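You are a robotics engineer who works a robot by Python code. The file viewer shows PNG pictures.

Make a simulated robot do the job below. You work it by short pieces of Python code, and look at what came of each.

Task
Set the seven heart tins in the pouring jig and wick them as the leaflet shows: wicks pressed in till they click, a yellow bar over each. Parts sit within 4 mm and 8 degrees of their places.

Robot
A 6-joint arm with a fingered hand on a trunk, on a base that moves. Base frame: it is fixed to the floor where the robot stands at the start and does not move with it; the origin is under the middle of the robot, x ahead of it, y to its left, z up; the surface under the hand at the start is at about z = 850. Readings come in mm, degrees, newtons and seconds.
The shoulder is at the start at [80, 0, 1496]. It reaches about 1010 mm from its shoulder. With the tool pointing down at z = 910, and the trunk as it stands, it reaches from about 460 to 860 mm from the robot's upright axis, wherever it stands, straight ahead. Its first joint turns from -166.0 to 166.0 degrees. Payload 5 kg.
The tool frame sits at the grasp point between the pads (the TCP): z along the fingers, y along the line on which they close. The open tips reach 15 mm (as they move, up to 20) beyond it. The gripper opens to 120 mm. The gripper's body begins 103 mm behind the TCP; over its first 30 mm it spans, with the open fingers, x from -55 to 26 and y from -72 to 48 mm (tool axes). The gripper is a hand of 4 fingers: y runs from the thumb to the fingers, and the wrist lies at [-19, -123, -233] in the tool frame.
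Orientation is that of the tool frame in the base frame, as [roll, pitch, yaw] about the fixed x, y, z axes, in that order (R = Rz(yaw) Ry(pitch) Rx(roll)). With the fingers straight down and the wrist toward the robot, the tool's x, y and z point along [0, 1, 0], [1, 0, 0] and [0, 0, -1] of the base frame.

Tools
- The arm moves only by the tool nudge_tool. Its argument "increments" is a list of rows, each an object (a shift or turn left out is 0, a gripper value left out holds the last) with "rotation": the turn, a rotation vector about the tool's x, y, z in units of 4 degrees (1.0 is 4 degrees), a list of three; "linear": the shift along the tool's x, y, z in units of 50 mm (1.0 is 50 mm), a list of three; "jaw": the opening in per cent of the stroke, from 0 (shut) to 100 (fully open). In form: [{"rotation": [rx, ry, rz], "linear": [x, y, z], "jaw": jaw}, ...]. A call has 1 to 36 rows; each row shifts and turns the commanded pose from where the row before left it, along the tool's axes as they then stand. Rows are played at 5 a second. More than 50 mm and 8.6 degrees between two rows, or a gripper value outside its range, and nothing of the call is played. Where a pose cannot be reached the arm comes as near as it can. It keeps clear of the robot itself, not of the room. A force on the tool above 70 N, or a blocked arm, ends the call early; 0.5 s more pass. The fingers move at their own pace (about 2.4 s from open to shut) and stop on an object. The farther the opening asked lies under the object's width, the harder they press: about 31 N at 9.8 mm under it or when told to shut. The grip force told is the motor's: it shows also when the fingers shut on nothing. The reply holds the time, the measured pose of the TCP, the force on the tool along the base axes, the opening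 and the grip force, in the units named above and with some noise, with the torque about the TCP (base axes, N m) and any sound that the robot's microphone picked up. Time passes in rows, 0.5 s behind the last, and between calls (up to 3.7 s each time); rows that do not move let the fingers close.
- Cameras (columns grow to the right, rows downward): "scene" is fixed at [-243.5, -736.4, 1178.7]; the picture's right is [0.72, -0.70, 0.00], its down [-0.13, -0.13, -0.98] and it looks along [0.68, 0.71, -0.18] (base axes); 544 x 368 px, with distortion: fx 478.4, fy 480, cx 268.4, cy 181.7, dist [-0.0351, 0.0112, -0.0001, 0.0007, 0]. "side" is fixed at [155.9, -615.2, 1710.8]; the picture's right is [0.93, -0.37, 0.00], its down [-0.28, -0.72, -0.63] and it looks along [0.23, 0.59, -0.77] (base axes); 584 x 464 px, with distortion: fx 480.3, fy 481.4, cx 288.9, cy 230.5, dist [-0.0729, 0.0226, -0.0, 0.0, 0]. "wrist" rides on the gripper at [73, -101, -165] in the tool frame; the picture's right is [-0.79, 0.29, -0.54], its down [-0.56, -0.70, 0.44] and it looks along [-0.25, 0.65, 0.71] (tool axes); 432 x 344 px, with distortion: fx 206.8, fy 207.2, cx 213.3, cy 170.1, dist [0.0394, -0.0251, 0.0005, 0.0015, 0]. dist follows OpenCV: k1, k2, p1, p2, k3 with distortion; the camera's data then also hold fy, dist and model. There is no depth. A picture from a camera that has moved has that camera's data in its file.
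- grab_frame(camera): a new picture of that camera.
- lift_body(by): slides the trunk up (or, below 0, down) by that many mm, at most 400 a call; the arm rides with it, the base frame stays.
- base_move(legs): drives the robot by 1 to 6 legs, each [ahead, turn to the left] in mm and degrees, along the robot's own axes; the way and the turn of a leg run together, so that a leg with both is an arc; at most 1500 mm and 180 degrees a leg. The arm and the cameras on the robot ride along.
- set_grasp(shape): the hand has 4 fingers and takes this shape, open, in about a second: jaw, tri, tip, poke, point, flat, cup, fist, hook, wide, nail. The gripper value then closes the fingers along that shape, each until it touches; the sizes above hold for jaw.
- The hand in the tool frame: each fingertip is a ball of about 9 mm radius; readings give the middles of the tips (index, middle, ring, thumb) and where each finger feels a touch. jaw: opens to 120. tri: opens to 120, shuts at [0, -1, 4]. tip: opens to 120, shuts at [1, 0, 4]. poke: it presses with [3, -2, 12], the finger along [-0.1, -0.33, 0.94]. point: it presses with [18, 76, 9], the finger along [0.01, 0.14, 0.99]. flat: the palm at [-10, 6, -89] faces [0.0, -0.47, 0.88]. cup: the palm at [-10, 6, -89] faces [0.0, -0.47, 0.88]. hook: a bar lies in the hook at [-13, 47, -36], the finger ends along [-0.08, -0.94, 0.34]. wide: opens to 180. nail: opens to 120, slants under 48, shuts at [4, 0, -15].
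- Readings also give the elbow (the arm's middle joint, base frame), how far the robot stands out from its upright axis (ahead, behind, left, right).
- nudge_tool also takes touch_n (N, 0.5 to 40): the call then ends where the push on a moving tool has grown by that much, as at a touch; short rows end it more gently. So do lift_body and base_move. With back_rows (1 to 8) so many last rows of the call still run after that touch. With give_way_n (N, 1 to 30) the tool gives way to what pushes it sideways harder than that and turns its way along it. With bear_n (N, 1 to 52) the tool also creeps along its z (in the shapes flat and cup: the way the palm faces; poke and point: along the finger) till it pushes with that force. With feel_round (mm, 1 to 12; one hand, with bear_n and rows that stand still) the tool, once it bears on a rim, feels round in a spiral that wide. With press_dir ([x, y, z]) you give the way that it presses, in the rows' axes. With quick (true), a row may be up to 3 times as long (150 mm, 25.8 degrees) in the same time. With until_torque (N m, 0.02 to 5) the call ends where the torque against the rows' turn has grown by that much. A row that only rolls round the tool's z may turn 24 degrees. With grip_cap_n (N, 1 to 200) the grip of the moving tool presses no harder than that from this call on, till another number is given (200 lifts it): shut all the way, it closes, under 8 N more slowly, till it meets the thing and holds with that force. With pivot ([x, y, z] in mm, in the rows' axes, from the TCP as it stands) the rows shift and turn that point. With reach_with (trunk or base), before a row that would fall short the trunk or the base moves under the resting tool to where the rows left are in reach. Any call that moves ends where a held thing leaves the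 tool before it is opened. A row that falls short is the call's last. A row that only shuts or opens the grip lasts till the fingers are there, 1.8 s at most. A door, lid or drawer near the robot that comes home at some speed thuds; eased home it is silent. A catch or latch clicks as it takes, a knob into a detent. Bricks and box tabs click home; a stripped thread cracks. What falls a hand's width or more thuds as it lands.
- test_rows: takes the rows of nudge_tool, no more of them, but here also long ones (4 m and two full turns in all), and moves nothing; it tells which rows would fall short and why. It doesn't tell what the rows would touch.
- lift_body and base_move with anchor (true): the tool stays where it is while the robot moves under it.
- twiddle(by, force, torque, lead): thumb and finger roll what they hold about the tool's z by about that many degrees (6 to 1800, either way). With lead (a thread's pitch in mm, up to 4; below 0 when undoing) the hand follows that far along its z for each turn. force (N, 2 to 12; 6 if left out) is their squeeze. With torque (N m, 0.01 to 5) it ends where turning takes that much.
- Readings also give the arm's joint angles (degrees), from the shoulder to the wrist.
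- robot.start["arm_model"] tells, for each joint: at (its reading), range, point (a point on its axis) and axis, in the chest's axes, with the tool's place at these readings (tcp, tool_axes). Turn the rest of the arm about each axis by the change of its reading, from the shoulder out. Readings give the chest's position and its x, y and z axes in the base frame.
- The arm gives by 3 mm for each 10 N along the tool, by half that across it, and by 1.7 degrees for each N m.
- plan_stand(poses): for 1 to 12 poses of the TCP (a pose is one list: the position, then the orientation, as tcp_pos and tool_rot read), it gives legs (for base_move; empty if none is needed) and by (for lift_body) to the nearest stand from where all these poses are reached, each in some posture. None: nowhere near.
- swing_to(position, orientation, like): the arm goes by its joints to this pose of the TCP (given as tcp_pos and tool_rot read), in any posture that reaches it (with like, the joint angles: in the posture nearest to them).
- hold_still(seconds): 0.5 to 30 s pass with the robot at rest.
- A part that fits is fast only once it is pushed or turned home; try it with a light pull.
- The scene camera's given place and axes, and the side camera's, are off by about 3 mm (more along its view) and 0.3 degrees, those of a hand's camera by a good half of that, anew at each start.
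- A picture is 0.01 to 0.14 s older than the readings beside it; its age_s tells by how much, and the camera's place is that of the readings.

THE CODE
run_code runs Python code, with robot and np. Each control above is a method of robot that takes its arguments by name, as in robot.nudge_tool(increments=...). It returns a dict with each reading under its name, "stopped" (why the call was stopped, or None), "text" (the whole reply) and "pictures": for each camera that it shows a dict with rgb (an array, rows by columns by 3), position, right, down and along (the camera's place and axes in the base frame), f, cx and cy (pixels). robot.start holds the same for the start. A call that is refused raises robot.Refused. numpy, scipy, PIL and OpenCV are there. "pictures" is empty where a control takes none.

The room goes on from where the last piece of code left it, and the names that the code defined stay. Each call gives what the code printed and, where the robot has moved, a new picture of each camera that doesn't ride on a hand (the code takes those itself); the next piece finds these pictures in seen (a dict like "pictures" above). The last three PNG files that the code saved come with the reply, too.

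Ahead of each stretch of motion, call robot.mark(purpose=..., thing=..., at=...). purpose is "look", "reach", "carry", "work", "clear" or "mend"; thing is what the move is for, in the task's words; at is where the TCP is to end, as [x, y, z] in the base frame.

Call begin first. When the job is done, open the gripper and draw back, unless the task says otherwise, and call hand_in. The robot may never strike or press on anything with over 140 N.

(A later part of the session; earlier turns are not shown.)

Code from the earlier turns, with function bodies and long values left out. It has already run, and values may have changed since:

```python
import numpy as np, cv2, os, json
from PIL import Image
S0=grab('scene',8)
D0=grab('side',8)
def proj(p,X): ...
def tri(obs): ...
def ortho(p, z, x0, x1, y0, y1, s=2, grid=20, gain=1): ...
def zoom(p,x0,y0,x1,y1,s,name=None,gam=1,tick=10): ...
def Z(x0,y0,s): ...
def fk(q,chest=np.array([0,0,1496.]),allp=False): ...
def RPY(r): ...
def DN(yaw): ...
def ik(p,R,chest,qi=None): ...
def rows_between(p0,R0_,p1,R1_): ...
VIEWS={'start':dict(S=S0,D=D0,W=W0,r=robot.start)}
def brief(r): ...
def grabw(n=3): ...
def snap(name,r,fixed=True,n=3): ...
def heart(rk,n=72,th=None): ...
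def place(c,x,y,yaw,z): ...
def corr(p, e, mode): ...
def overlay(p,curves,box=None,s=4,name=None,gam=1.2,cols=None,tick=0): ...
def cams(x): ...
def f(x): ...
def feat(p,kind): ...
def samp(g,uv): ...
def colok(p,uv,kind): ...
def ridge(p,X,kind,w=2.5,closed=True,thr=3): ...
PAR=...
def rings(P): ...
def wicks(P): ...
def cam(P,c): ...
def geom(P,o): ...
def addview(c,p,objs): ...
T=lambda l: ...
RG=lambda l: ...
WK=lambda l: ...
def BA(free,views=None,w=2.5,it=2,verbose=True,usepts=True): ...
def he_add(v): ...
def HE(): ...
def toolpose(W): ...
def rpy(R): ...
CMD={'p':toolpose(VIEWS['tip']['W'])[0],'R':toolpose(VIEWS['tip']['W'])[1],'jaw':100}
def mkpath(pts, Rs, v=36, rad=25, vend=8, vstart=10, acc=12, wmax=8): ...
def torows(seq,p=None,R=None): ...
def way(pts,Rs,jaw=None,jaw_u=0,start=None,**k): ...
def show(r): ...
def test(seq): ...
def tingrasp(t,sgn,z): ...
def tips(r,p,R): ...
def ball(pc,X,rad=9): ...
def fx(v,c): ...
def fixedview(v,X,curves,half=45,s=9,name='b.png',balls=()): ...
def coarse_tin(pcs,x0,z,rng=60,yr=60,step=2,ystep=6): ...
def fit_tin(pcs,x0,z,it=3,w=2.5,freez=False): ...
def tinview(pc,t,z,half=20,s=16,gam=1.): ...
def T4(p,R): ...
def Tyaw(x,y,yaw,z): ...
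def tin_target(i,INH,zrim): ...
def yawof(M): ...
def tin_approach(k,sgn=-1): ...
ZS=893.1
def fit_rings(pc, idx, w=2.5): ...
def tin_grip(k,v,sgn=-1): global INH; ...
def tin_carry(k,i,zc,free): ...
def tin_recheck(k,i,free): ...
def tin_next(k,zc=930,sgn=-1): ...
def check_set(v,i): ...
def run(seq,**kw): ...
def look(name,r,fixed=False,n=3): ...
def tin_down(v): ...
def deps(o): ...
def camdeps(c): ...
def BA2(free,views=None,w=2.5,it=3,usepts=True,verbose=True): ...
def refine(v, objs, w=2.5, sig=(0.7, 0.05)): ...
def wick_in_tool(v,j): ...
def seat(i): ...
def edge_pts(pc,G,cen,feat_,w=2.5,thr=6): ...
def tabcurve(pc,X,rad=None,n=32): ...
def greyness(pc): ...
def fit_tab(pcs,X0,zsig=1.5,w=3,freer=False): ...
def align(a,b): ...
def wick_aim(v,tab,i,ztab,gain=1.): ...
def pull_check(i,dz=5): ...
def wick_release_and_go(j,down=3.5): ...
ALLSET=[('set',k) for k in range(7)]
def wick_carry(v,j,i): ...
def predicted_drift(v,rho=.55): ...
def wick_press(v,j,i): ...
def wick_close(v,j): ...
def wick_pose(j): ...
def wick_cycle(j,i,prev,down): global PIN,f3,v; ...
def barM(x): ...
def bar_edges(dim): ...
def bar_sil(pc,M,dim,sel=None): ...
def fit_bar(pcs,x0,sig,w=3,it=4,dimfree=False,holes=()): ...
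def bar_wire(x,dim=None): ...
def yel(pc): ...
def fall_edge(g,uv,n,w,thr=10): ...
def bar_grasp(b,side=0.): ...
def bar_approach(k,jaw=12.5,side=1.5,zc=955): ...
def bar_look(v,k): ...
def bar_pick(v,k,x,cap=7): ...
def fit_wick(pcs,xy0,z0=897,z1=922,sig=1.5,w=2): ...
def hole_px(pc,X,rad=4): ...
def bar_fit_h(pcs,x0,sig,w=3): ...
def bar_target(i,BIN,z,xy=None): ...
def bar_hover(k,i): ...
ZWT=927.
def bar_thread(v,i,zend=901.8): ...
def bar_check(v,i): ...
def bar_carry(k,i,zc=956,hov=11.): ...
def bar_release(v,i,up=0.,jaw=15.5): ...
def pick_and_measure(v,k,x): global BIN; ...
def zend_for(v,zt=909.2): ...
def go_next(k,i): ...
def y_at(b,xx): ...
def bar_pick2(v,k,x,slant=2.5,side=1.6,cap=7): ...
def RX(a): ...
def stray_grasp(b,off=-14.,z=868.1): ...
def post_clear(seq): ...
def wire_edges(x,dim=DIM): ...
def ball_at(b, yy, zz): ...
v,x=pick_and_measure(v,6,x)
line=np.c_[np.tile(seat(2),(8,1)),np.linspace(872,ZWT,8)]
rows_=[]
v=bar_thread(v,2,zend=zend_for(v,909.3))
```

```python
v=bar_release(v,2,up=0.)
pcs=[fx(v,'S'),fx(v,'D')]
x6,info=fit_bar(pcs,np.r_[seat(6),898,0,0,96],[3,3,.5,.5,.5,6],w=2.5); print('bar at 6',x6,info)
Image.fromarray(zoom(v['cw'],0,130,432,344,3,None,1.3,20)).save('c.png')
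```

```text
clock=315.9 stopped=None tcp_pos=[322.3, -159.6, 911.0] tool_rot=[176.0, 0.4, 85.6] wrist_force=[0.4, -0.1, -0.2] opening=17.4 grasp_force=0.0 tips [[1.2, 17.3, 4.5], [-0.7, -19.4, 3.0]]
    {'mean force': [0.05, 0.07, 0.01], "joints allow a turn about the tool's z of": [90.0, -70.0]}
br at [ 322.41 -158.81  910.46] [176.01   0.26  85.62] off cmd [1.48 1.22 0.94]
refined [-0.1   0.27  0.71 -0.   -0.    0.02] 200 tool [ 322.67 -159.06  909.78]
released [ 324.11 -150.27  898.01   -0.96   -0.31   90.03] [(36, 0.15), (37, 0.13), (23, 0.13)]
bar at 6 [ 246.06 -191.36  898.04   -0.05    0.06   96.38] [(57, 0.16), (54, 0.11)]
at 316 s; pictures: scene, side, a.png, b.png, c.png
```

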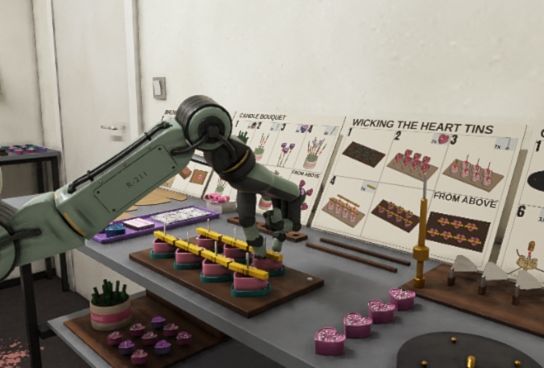

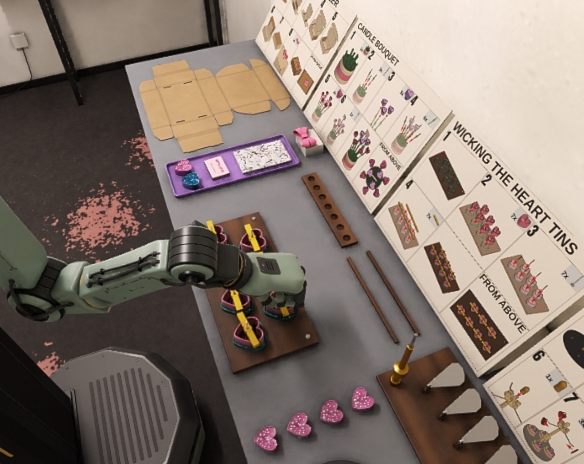

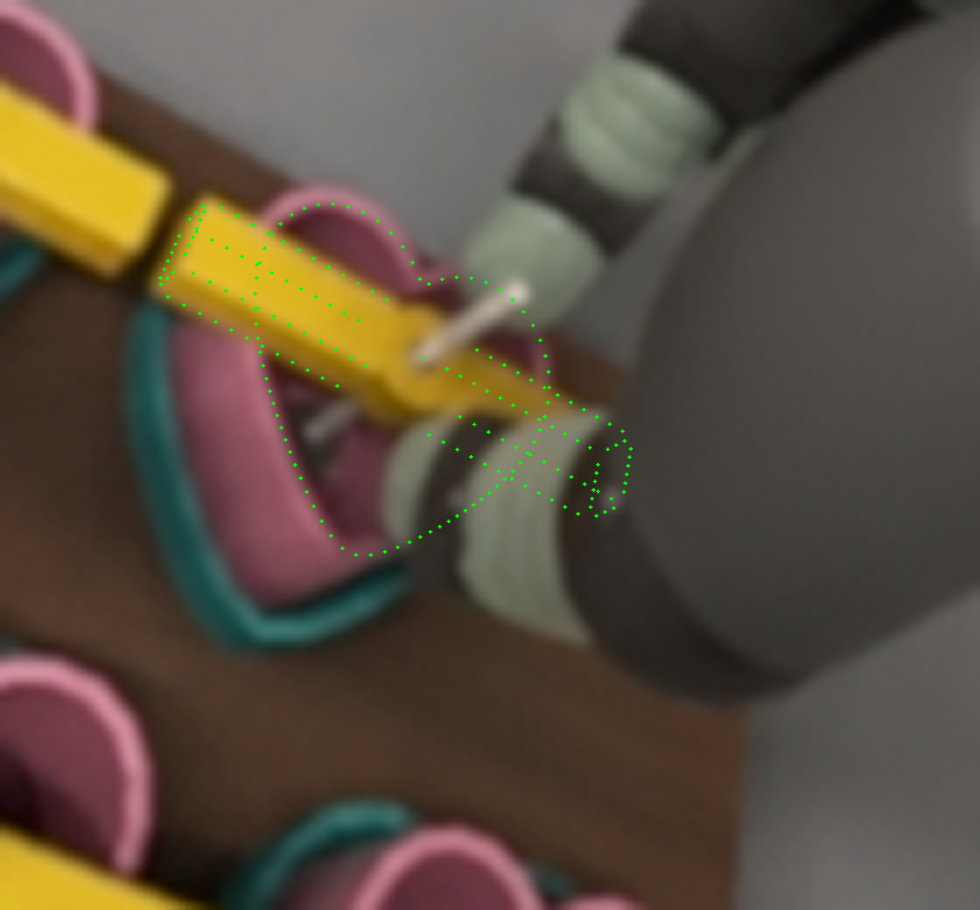

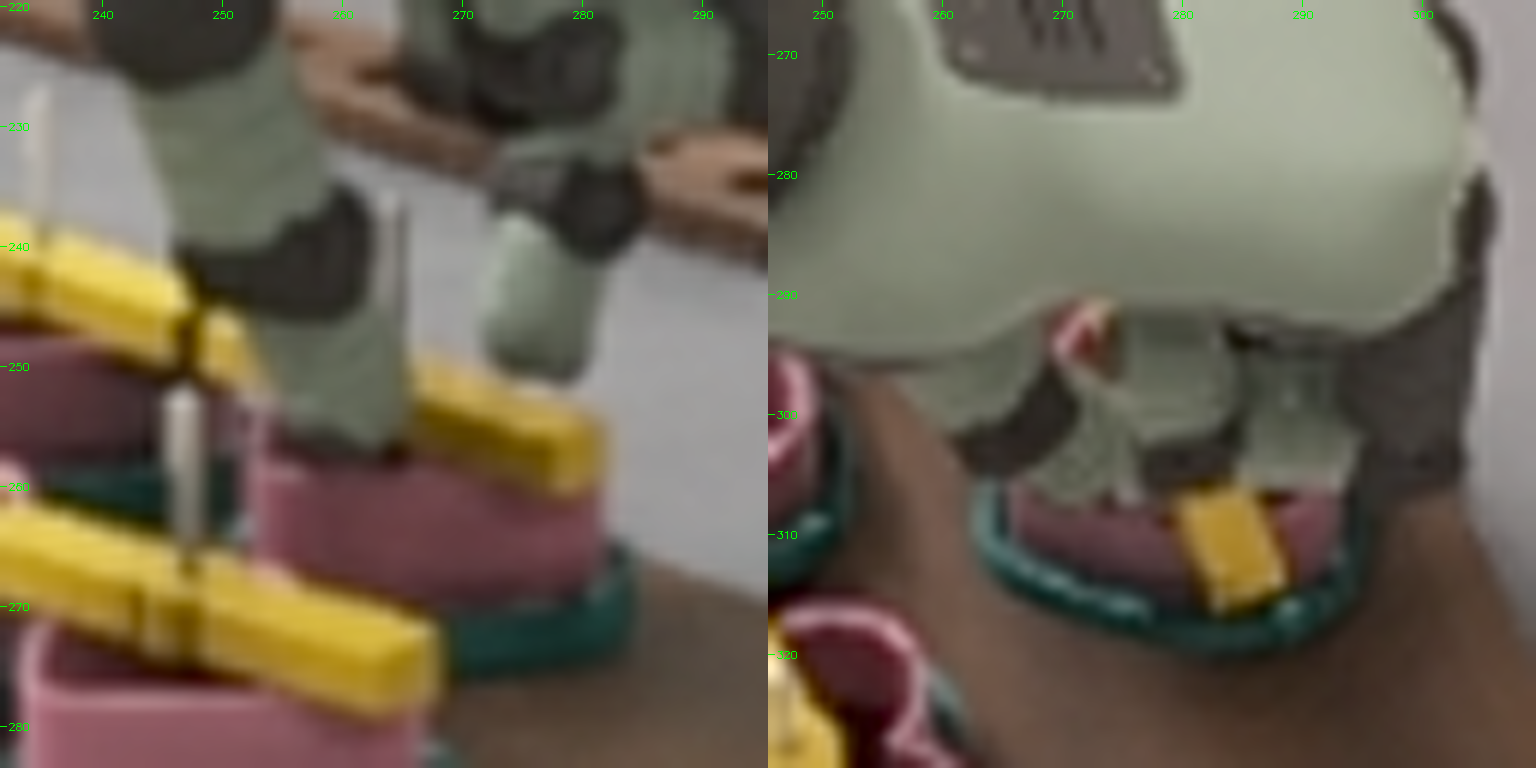

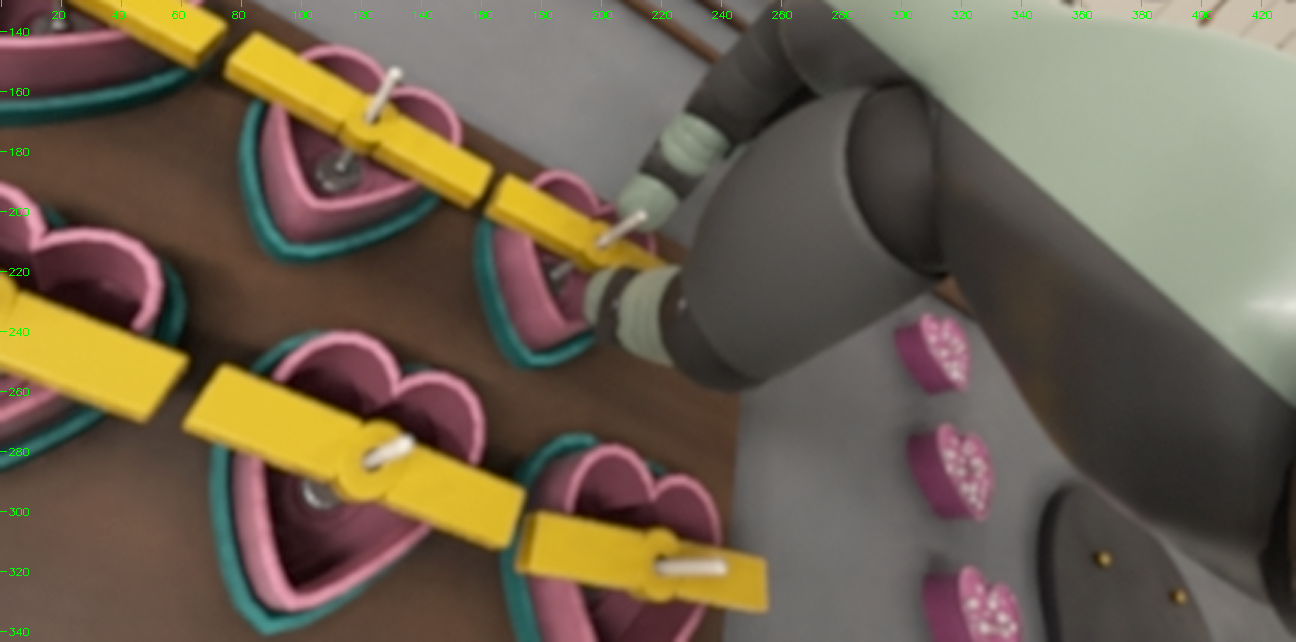

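```python
Rn=RPY([176.4,0,86]); IDX2=np.array([1.5,18.3,4.8]); off=np.array([1.3,0,.6])
gi=np.array([266.6,-224.,902.6])-Rn@IDX2; print(gi)
a_=CMD['p'].copy(); a_[2]=953; b_=gi-off; b_[2]=950
seq=way([a_,b_,gi-off],[CMD['R'],Rn,Rn],rad=[12,22],vend=4,vstart=8)
print(np.array([s[0] for s in seq]).round())
tr=robot.test_rows(increments=torows(seq))['text']; print(tr); assert tr.startswith('every')
robot.mark(purpose='mend',thing='yellow bar',at=[float(a) for a in gi-[8,0,0]])
r=run(seq); assert r['stopped'] is None
v=look('m0',r,True); v=refine(v,ALLSET)
x6,info=fit_bar([v['cw'],fx(v,'S'),fx(v,'D')],np.r_[246,-191.3,898,0,0,96.4],[3,3,.5,.5,.5,6],w=2.5); print('bar at 6',x6,info,'index',v['p']+v['R']@IDX2)
overlay(v['cw'],[bar_wire(x6)],(110,140,280,290),6,'a.png'); fixedview(v,np.r_[248,-215,900],[],half=32,s=12)
```

```text
[ 247.98 -224.2   906.24]
[[ 321. -160.  921.]
 [ 321. -160.  943.]
 [ 300. -178.  952.]
 [ 273. -201.  951.]
 [ 252. -220.  946.]
 [ 247. -224.  925.]
 [ 247. -224.  912.]
 [ 247. -224.  906.]]
every row is in reach
fingertips at the last pose, as now bent (base frame): [[266.0, -224.0, 902.0], [239.0, -235.0, 965.0], [234.0, -256.0, 974.0], [229.0, -223.0, 902.0]]
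clock=318.0 stopped=None tcp_pos=[246.9, -224.5, 906.3] tool_rot=[176.5, 0.4, 86.0] wrist_force=[-0.1, 0.5, -0.5] opening=15.1 grasp_force=0.1 tips [[1.2, 17.3, 4.5], [-1.4, -19.9, 3.6]]
    {"joints allow a turn about the tool's z of": [100.0, -50.0]}
m0 at [ 247.96 -225.12  905.26] [176.46   0.16  86.17] off cmd [ 1.28 -0.92 -0.38]
refined [ 0.5  -1.14 -0.47  0.02 -0.   -0.  ] 231 tool [ 248.61 -224.74  906.44]
bar at 6 [ 245.41 -191.43  898.26   -0.01   -0.06   96.76] [(58, 0.14), (35, 0.1), (0, None)] index [ 267.23 -224.49  902.78]
at 318 s; pictures: scene, side, a.png, b.png
```

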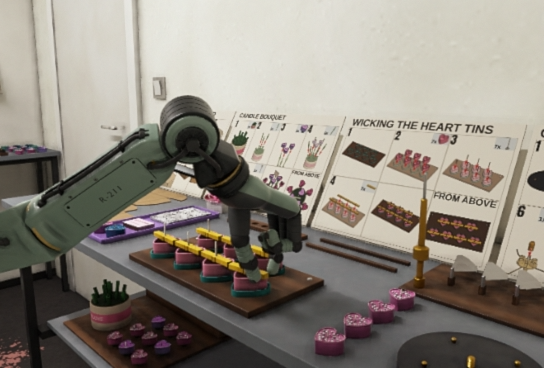

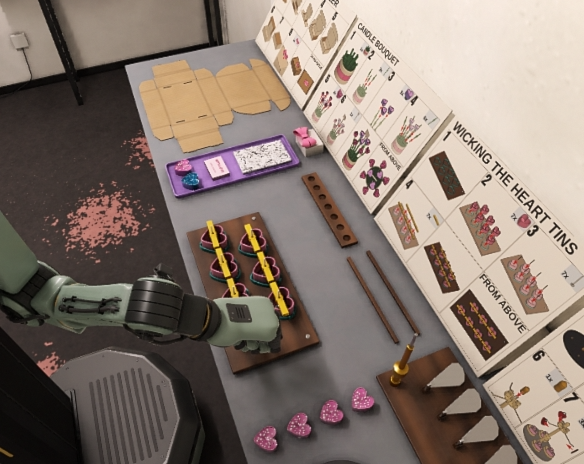

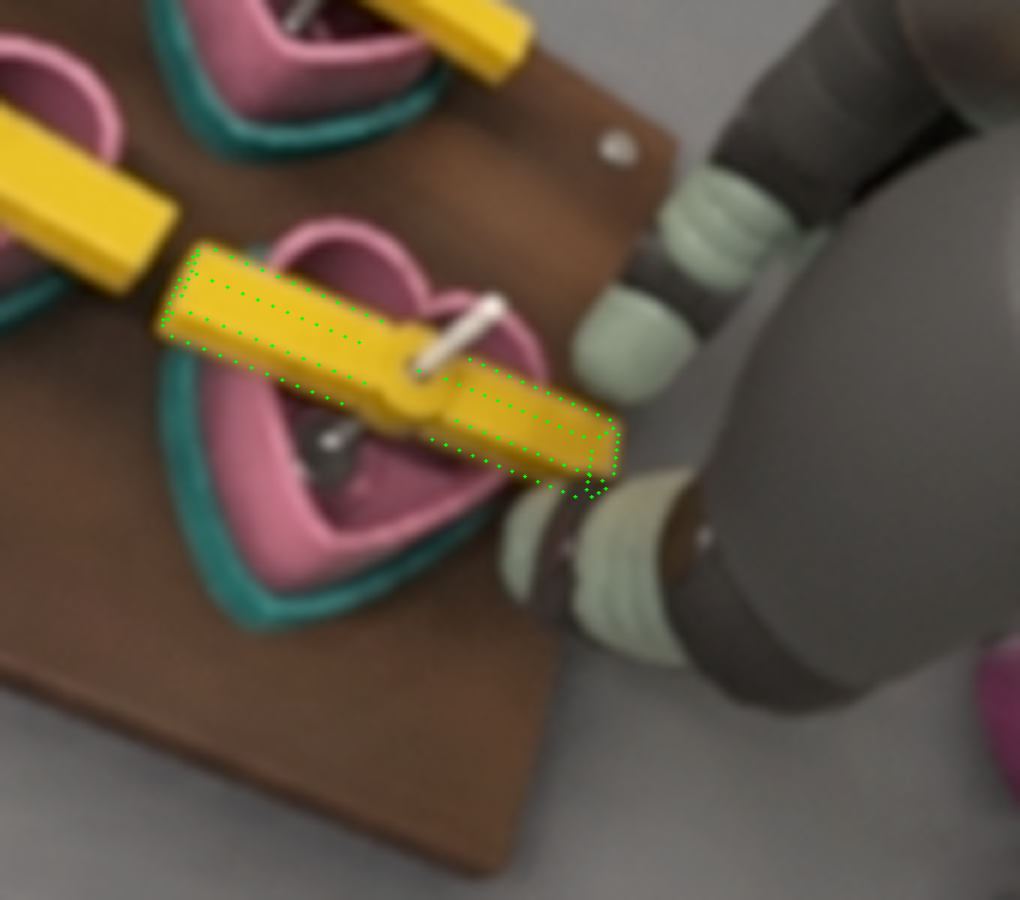

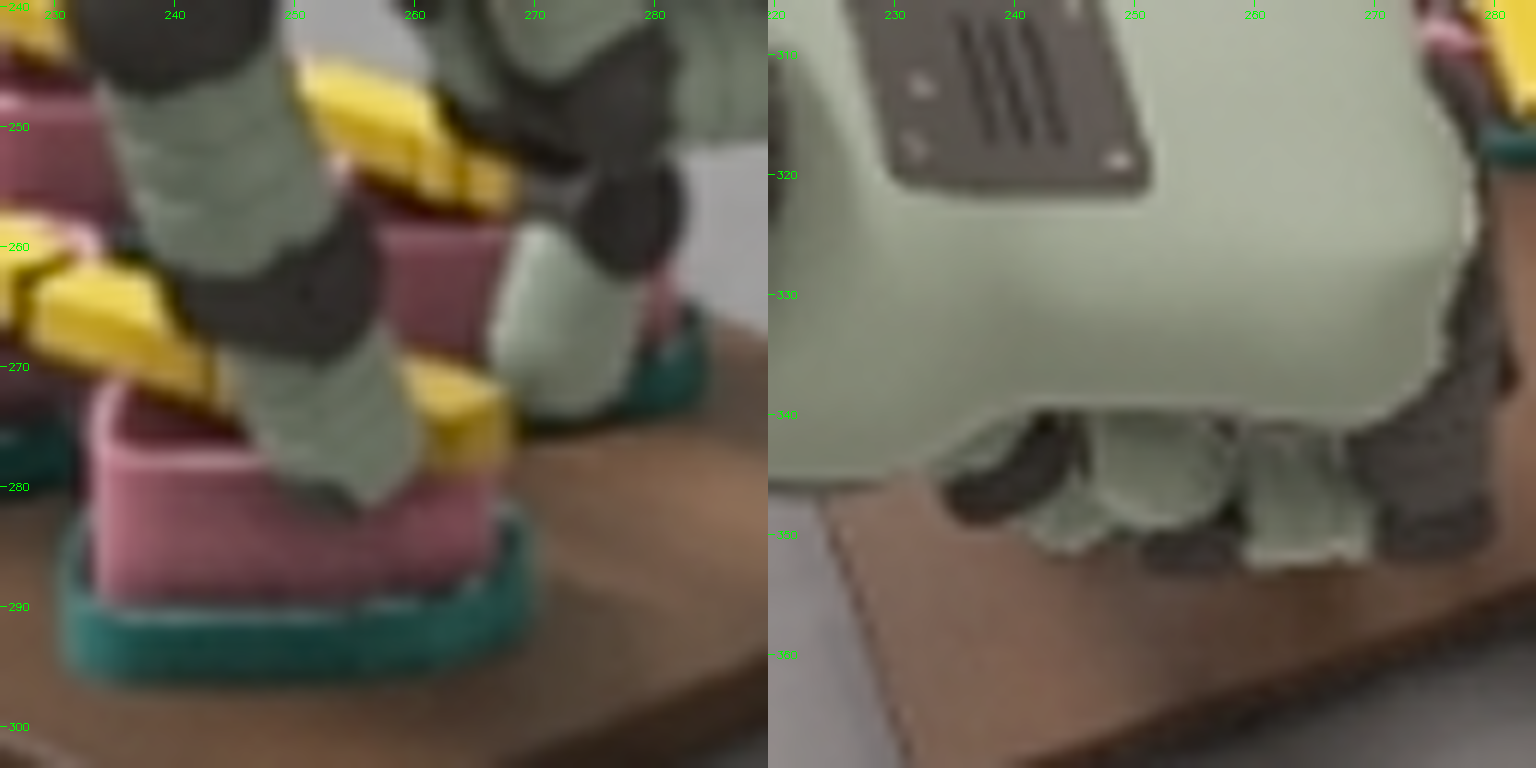

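```python
c=CMD['p'].copy()
r=run([(c+[-d,0,0],Rn,None) for d in (2.2,4.3,6.,7.2)])
v=look('m1',r,True); v=refine(v,ALLSET)
x6,info=fit_bar([v['cw'],fx(v,'S')],np.r_[245,-191.3,898,0,0,91.5],[3,3,.5,.5,.5,6],w=3.5); print('bar at 6',x6,info,'index',v['p']+v['R']@IDX2)
overlay(v['cw'],[bar_wire(x6)],(110,140,280,290),6,'a.png')
```

```text
clock=319.0 stopped=None tcp_pos=[242.5, -223.6, 906.5] tool_rot=[176.3, 0.4, 86.1] wrist_force=[-0.1, 0.5, 0.0] opening=15.1 grasp_force=0.0 tips [[1.2, 17.3, 4.5], [-1.4, -19.9, 3.6]]
    {"joints allow a turn about the tool's z of": [100.0, -50.0]}
m1 at [ 241.36 -224.51  907.38] [176.32   0.44  86.01] off cmd [ 1.89 -0.31  1.74]
refined [-0.39 -0.63  0.26  0.01 -0.03 -0.01] 239 tool [ 241.92 -223.84  907.24]
bar at 6 [ 244.57 -191.52  897.9     0.03    0.19   93.75] [(64, 0.19), (36, 0.13)] index [ 260.54 -223.65  903.61]
at 319 s; pictures: scene, side, a.png
```

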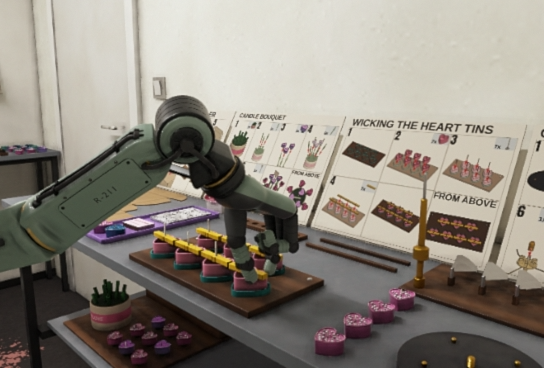

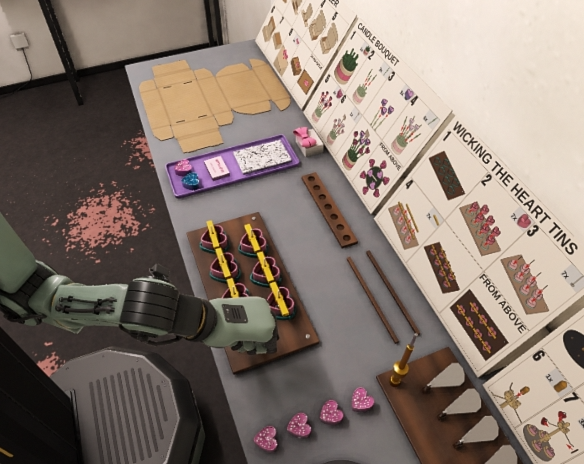

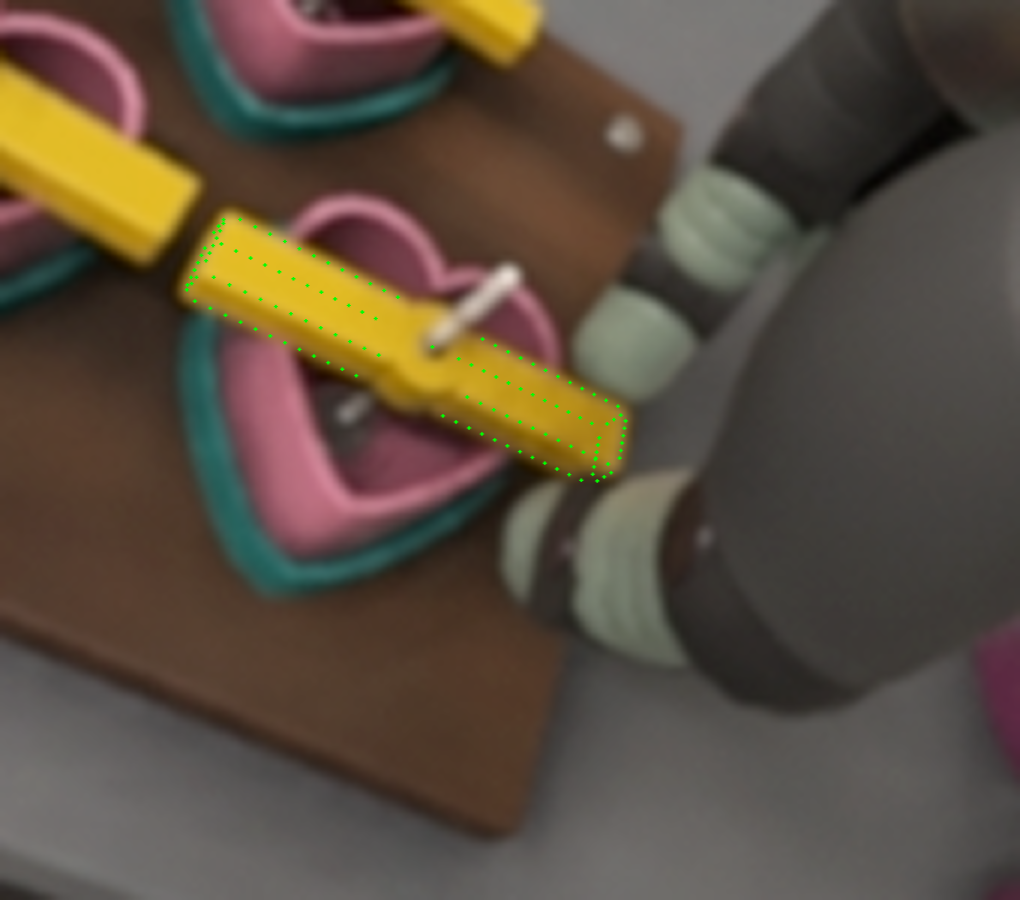

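```python
c=CMD['p'].copy()
r=run([(c+[-d,0,0],Rn,None) for d in (1.1,2.)])
v=look('m2',r,True); v=refine(v,ALLSET)
x6,info=fit_bar([v['cw'],fx(v,'S')],np.r_[244.5,-191.3,898,0,0,90.5],[3,3,.5,.5,.5,6],w=3.5); print('bar at 6',x6,info,'index',v['p']+v['R']@IDX2)
overlay(v['cw'],[bar_wire(x6)],(110,140,280,290),6,'a.png')
```

```text
clock=319.6 stopped=None tcp_pos=[240.8, -224.3, 907.3] tool_rot=[176.4, 0.2, 86.1] wrist_force=[0.5, -0.2, -0.1] opening=15.1 grasp_force=0.1 tips [[1.2, 17.3, 4.5], [-1.4, -19.9, 3.6]]
    {"joints allow a turn about the tool's z of": [100.0, -50.0]}
m2 at [ 239.17 -225.4   907.9 ] [176.42   0.36  86.11] off cmd [ 1.69 -1.2   2.25]
refined [-1.12 -1.59  1.35 -0.   -0.02  0.02] 238 tool [ 240.96 -224.02  907.08]
bar at 6 [ 244.2  -191.53  897.94    0.01    0.07   92.71] [(63, 0.19), (35, 0.13)] index [ 259.58 -223.81  903.42]
at 320 s; pictures: scene, side, a.png
```

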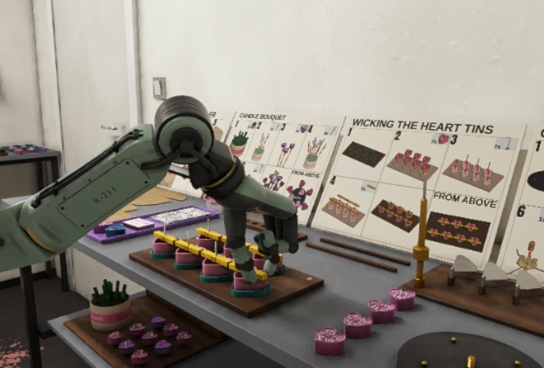

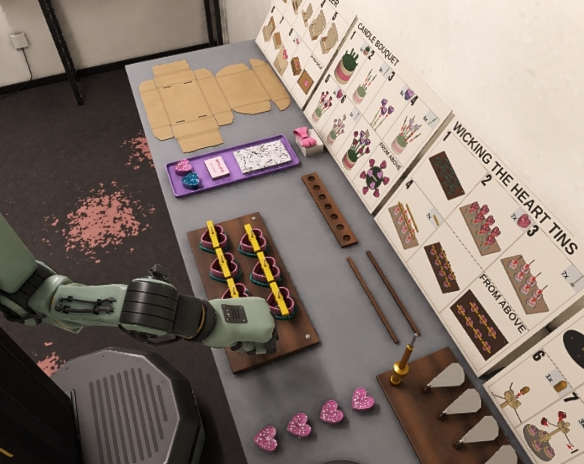

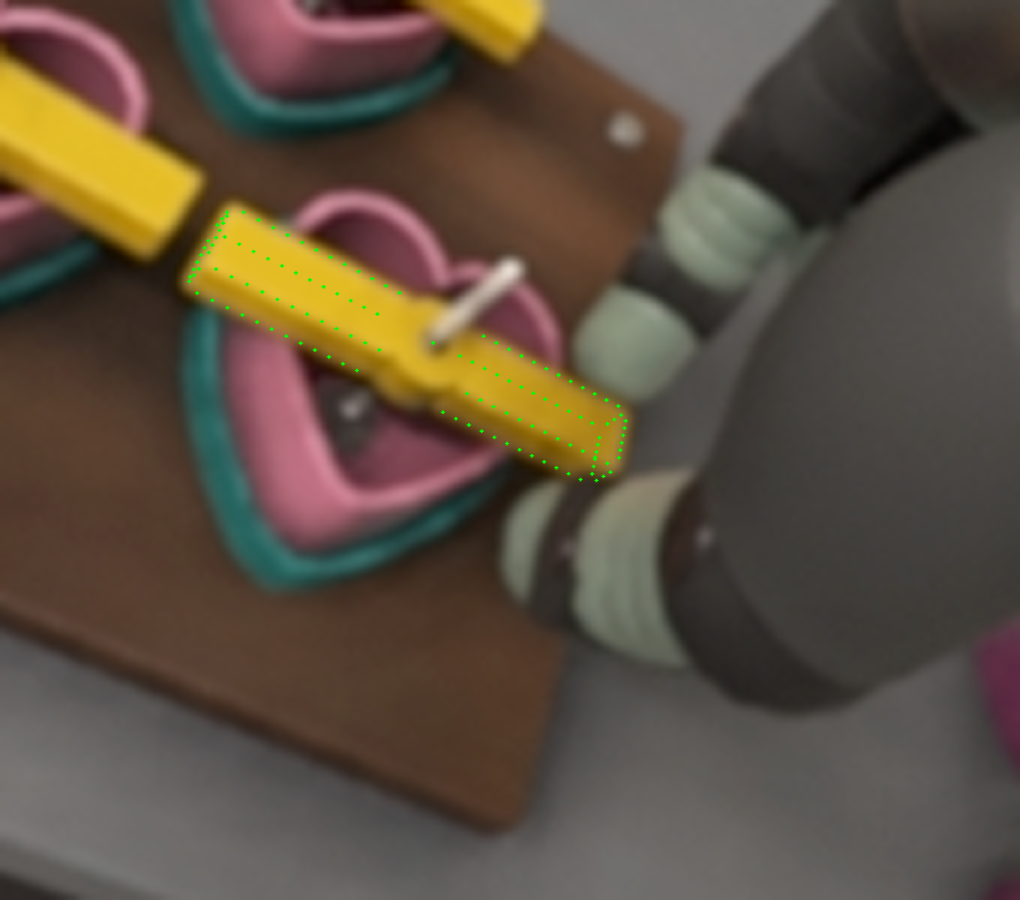

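```python
c=CMD['p'].copy()
for end in ([215,-90,1050],[235,-90,1040],[250,-90,1030]):
    Rend=RPY([176.4,0,86])
    seq=[(c+[2.5,0,2.5],Rn,None)]+way([c+[3.5,-1,65],np.array(end,float)],[Rn,Rend],start=(c+[2.5,0,2.5],Rn),rad=22,jaw=100,jaw_u=.85,vend=6)
    tr=robot.test_rows(increments=torows(seq))['text']; print(end,tr)
    if tr.startswith('every'): break
print([(s[0].round(),s[2]) for s in seq])
```

```text
[215, -90, 1050] would fall short: row 7, 8, 9, 10 (row 7: joint 3 at its end (1 is at the shoulder); short by 6.0 mm and 0.0 degrees; the last pose is in reach with the trunk moved by 100.0 mm; with reach_with the robot looks for a place from which the rows are in reach)
fingertips at the last pose, as now bent (base frame): [[235.0, -90.0, 1046.0], [208.0, -99.0, 1106.0], [202.0, -121.0, 1115.0], [197.0, -89.0, 1045.0]]
[235, -90, 1040] would fall short: row 8, 9, 10 (row 8: joint 3 at its end (1 is at the shoulder); short by 4.0 mm and 0.0 degrees; the last pose is in reach with the trunk moved by 50.0 mm; with reach_with the robot looks for a place from which the rows are in reach)
fingertips at the last pose, as now bent (base frame): [[255.0, -90.0, 1036.0], [228.0, -99.0, 1095.0], [222.0, -121.0, 1105.0], [217.0, -89.0, 1035.0]]
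[250, -90, 1030] every row is in reach
fingertips at the last pose, as now bent (base frame): [[270.0, -90.0, 1026.0], [243.0, -99.0, 1085.0], [237.0, -121.0, 1095.0], [232.0, -89.0, 1025.0]]
[(array([ 240., -224.,  908.]), None), (array([ 240., -224.,  920.]), None), (array([ 241., -225.,  943.]), None), (array([ 242., -216.,  973.]), 100), (array([ 244., -186.,  988.]), 100), (array([ 246., -155., 1002.]), 100), (array([ 247., -128., 1013.]), 100), (array([ 249., -109., 1022.]), 100), (array([ 250.,  -96., 1027.]), 100), (array([ 250.,  -90., 1030.]), 100)]
at 320 s; pictures: scene, side
```

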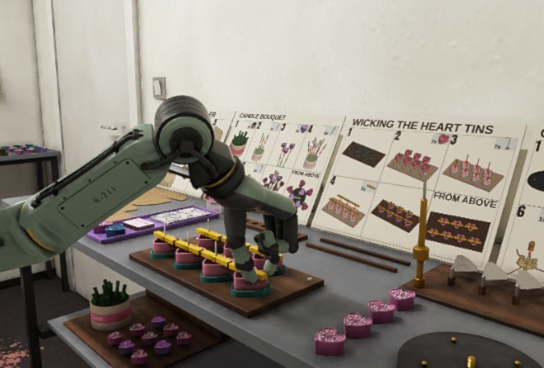

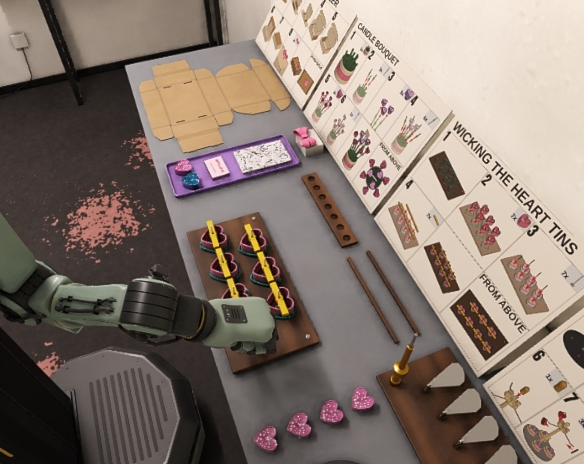

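```python
robot.mark(purpose='clear',thing='yellow bar',at=[250.,-90.,1030.])
r=run(seq); assert r['stopped'] is None
v=look('fin',r,True)
Image.fromarray(zoom(v['cw'],0,100,432,344,4,None,1.2,0)).save('a.png')
Image.fromarray(zoom(fx(v,'S'),125,205,330,322,8,None,1.2,0)).save('b.png')
Image.fromarray(zoom(fx(v,'D'),180,205,325,378,6,None,1.2,0)).save('c.png')
```

```text
clock=322.1 stopped=None tcp_pos=[250.6, -89.7, 1029.0] tool_rot=[176.4, 0.3, 86.0] wrist_force=[-1.3, 0.2, -0.7] opening=118.9 grasp_force=0.1 tips [[0.0, 67.1, 3.9], [-0.4, -68.8, 3.0]]
    {"joints allow a turn about the tool's z of": [0.0, -20.0]}
fin at [ 250.52  -90.84 1029.26] [176.35   0.47  86.03] off cmd [ 0.52 -0.84 -0.74]
at 322 s; pictures: scene, side, a.png, b.png, c.png
```

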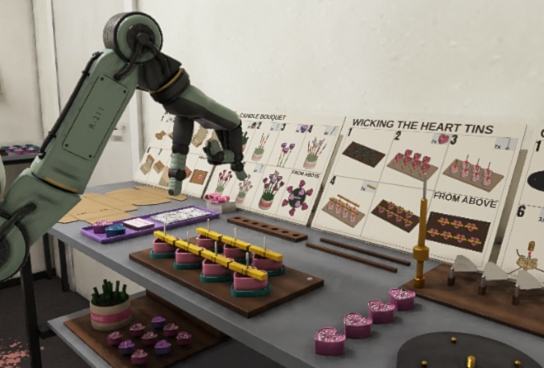

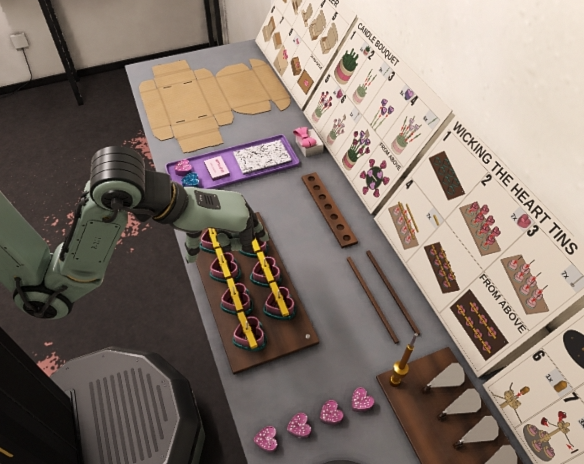

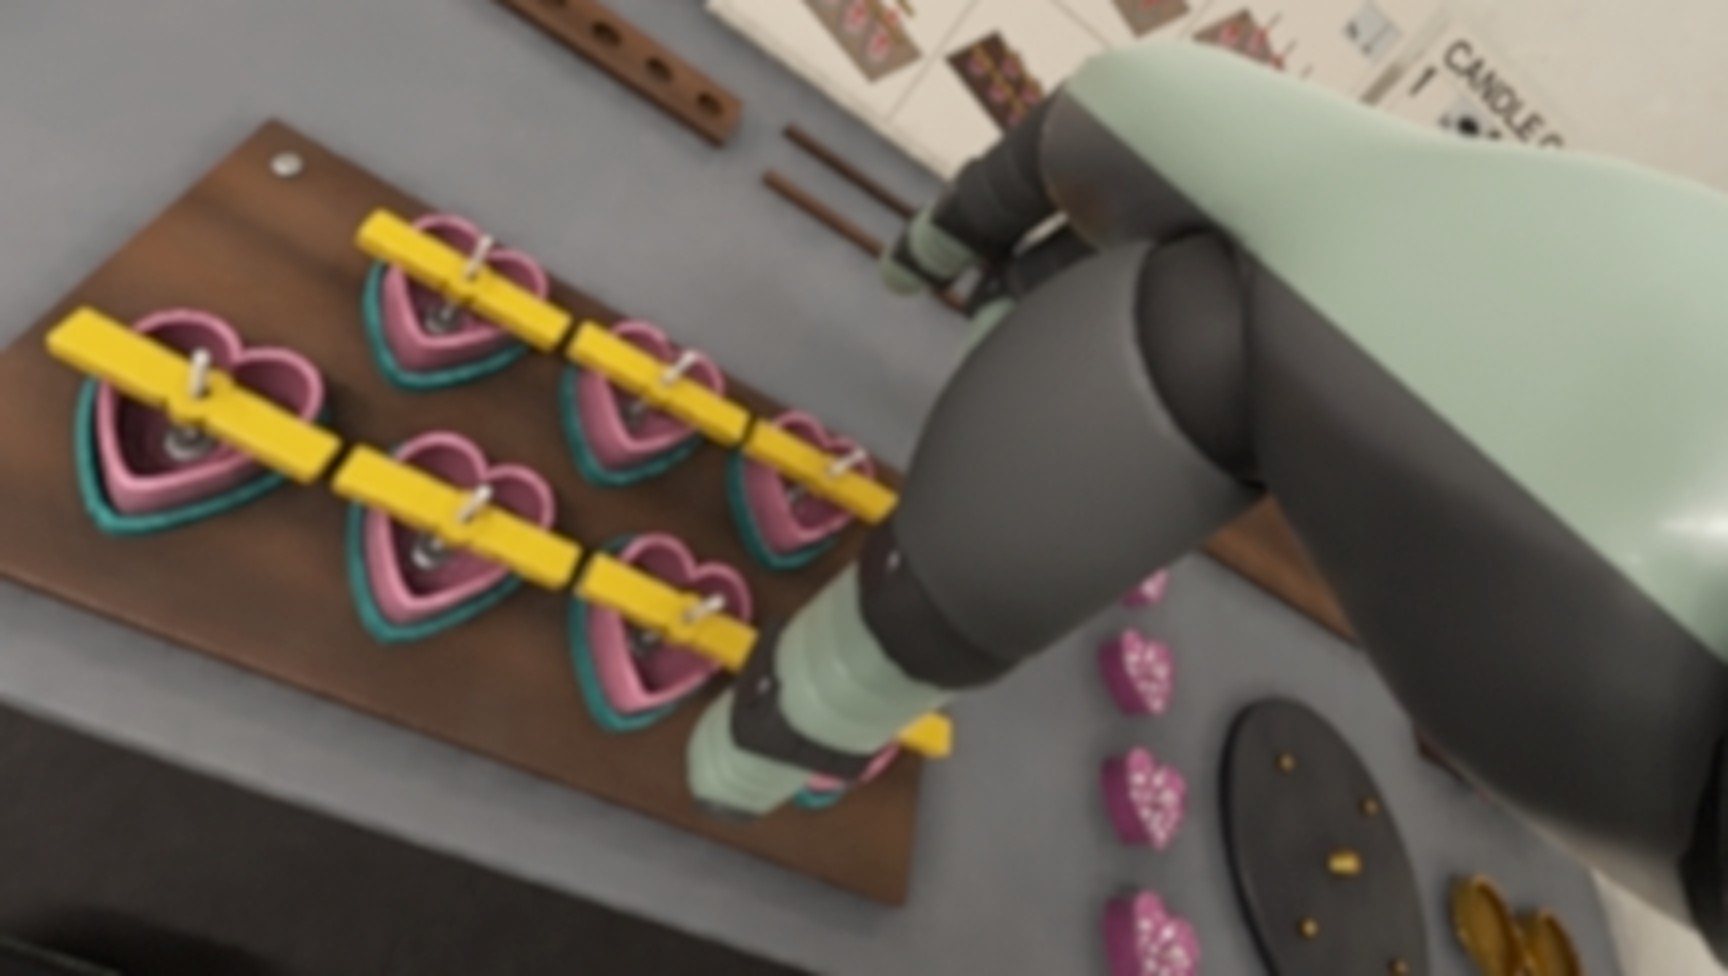

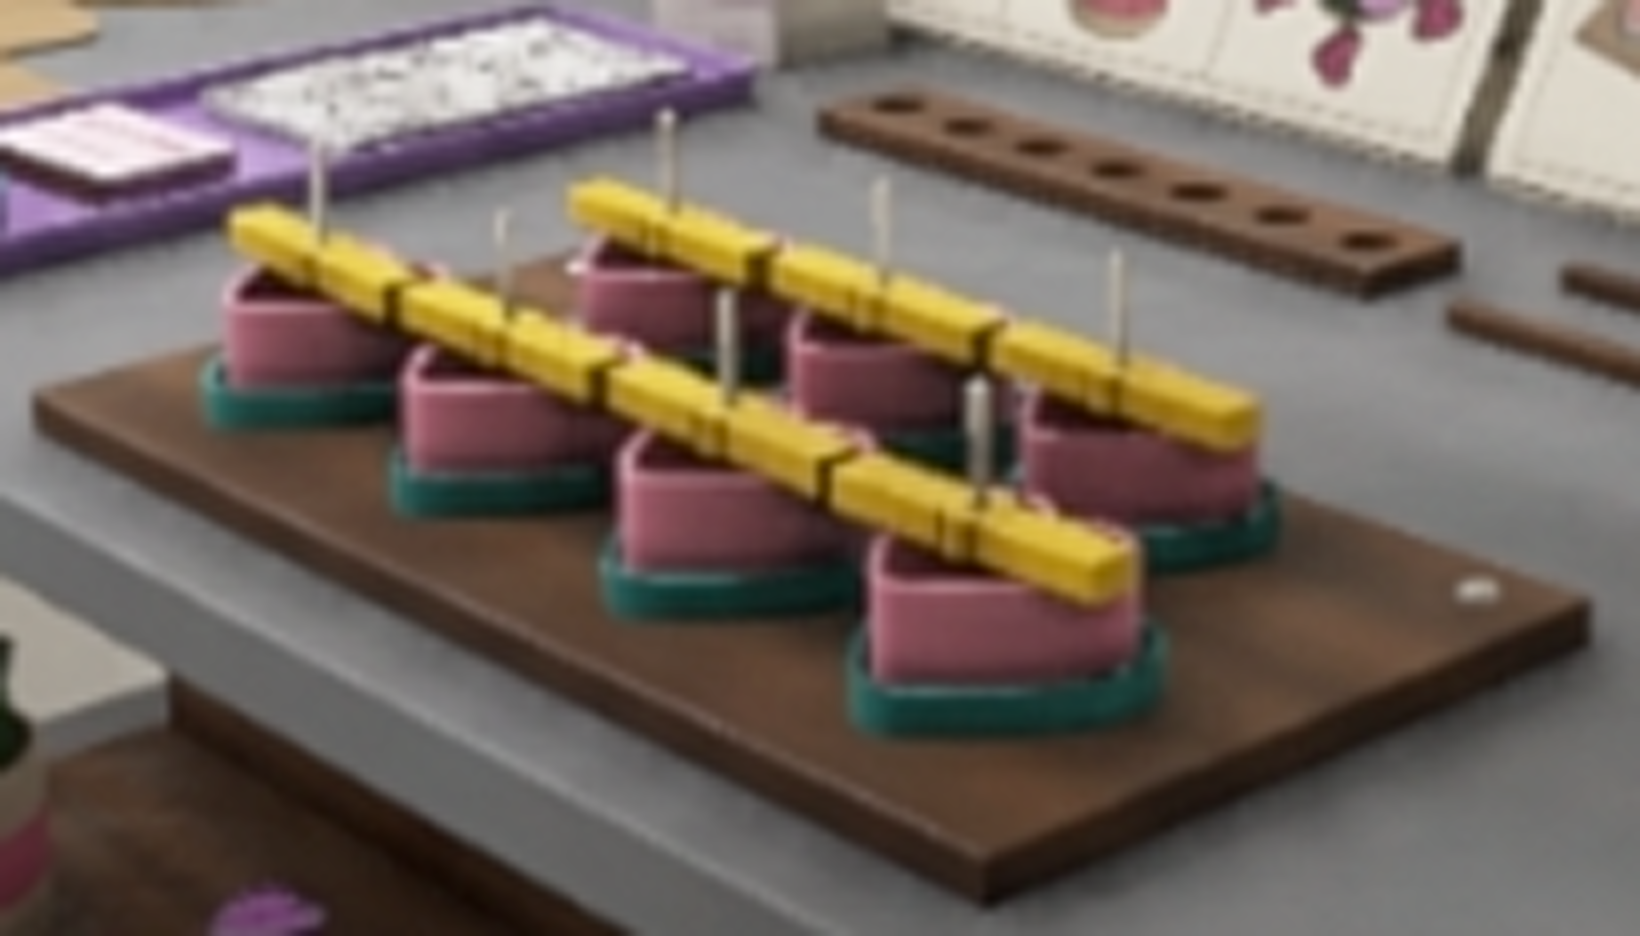

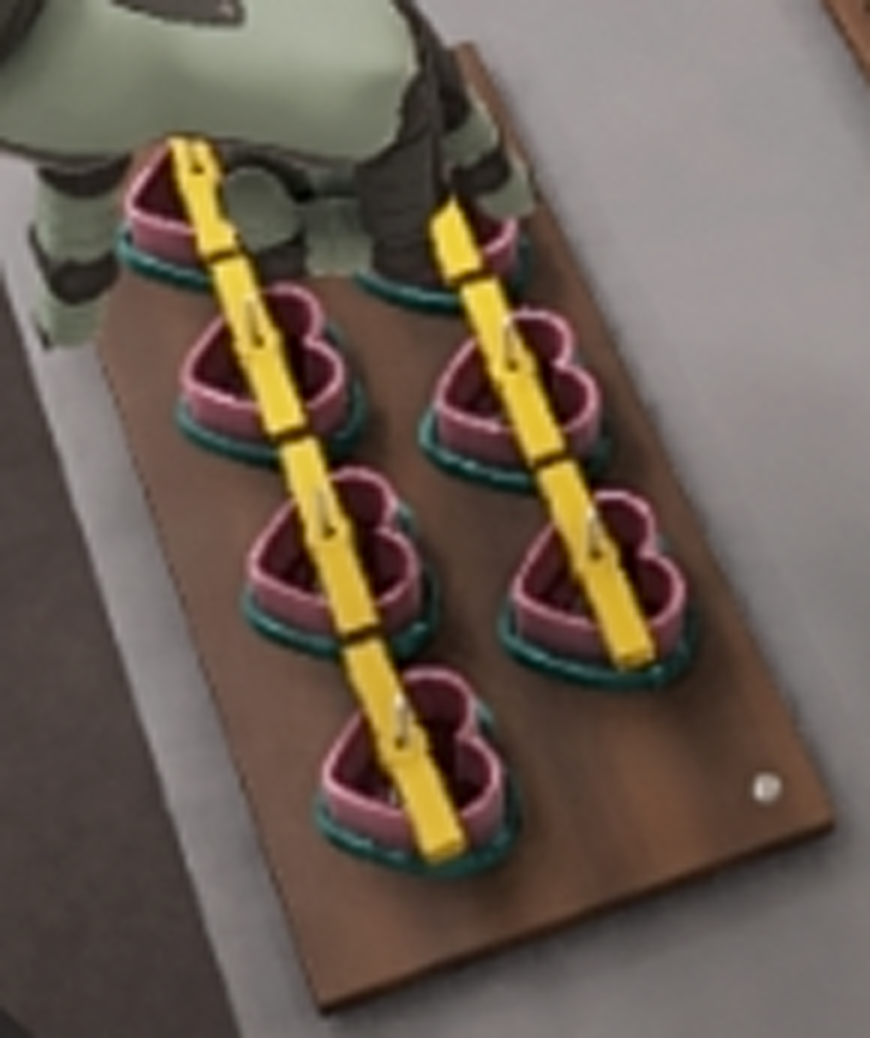

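```python
v=refine(v,ALLSET)
RG_=[(322.3,13.3),(322.4,-68.6),(322.4,-150.6),(245.5,54.2),(245.5,-27.7),(245.5,-109.6),(245.6,-191.6)]
pcs=[v['cw'],fx(v,'S'),fx(v,'D')]
for i in range(7):
    ft=fit_tin(pcs,PAR['set%d'%i],ZS,freez=True)
    xb,info=fit_bar(pcs,np.r_[seat(i),898,0,0,90],[3,3,3,3,3,6],w=2.2)
    print(i,'tin dxy',(ft[0][:2]-RG_[i]).round(1),'yaw',round(ft[0][2],1),'rim',round(ft[0][3],1),'| bar dxy',(xb[:2]-RG_[i]).round(1),'z',round(xb[2],1),'tilt',xb[3:5].round(1),'yaw',round(xb[5],1),info)
Image.fromarray(zoom(fx(v,'S'),305,112,530,275,7,None,1.0,0)).save('a.png')
a0=S0['rgb'] if isinstance(S0,dict) else S0; d0=D0['rgb'] if isinstance(D0,dict) else D0
Image.fromarray(np.hstack([d0,v['D']['rgb']]).astype(np.uint8)).save('b.png')
Image.fromarray(np.hstack([a0,v['S']['rgb']]).astype(np.uint8)).save('c.png')
```

```text
refined [-0.75 -0.17 -0.32 -0.01 -0.03  0.  ] 312 tool [ 250.22  -89.99 1029.06]
0 tin dxy [1.  0.6] yaw -0.7 rim 892.8 | bar dxy [1.8 0.1] z 897.9 tilt [ 0.3 -0.1] yaw 88.6 [(62, 0.14), (60, 0.09), (25, 0.16)]
1 tin dxy [ 0.8 -0.1] yaw 0.2 rim 893.1 | bar dxy [2.5 0. ] z 897.8 tilt [1.2 0. ] yaw 88.6 [(55, 0.13), (54, 0.08), (49, 0.1)]
2 tin dxy [0.5 1. ] yaw -0.3 rim 892.8 | bar dxy [2.3 0.8] z 897.7 tilt [-0.4 -0.1] yaw 89.6 [(49, 0.14), (61, 0.08), (55, 0.12)]
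3 tin dxy [ 0.2 -0.1] yaw 1.3 rim 892.8 | bar dxy [ 1.2 -0.8] z 898.6 tilt [ 1.  -1.4] yaw 87.3 [(66, 0.13), (59, 0.16), (35, 0.19)]
4 tin dxy [-0.9  0.4] yaw -0.1 rim 893.0 | bar dxy [0.3 0.4] z 898.2 tilt [-0.7 -0.3] yaw 89.6 [(65, 0.2), (45, 0.07), (54, 0.1)]
5 tin dxy [-1.1  0.1] yaw -1.7 rim 893.2 | bar dxy [ 0.2 -1. ] z 897.9 tilt [ 0.8 -0.4] yaw 88.3 [(43, 0.12), (51, 0.14), (50, 0.12)]
6 tin dxy [-1.2  0.2] yaw -0.9 rim 893.1 | bar dxy [-1.3 -0.1] z 898.0 tilt [-0.9  0.2] yaw 91.6 [(21, 0.13), (57, 0.11), (58, 0.16)]
at 322 s; pictures: a.png, b.png, c.png
```

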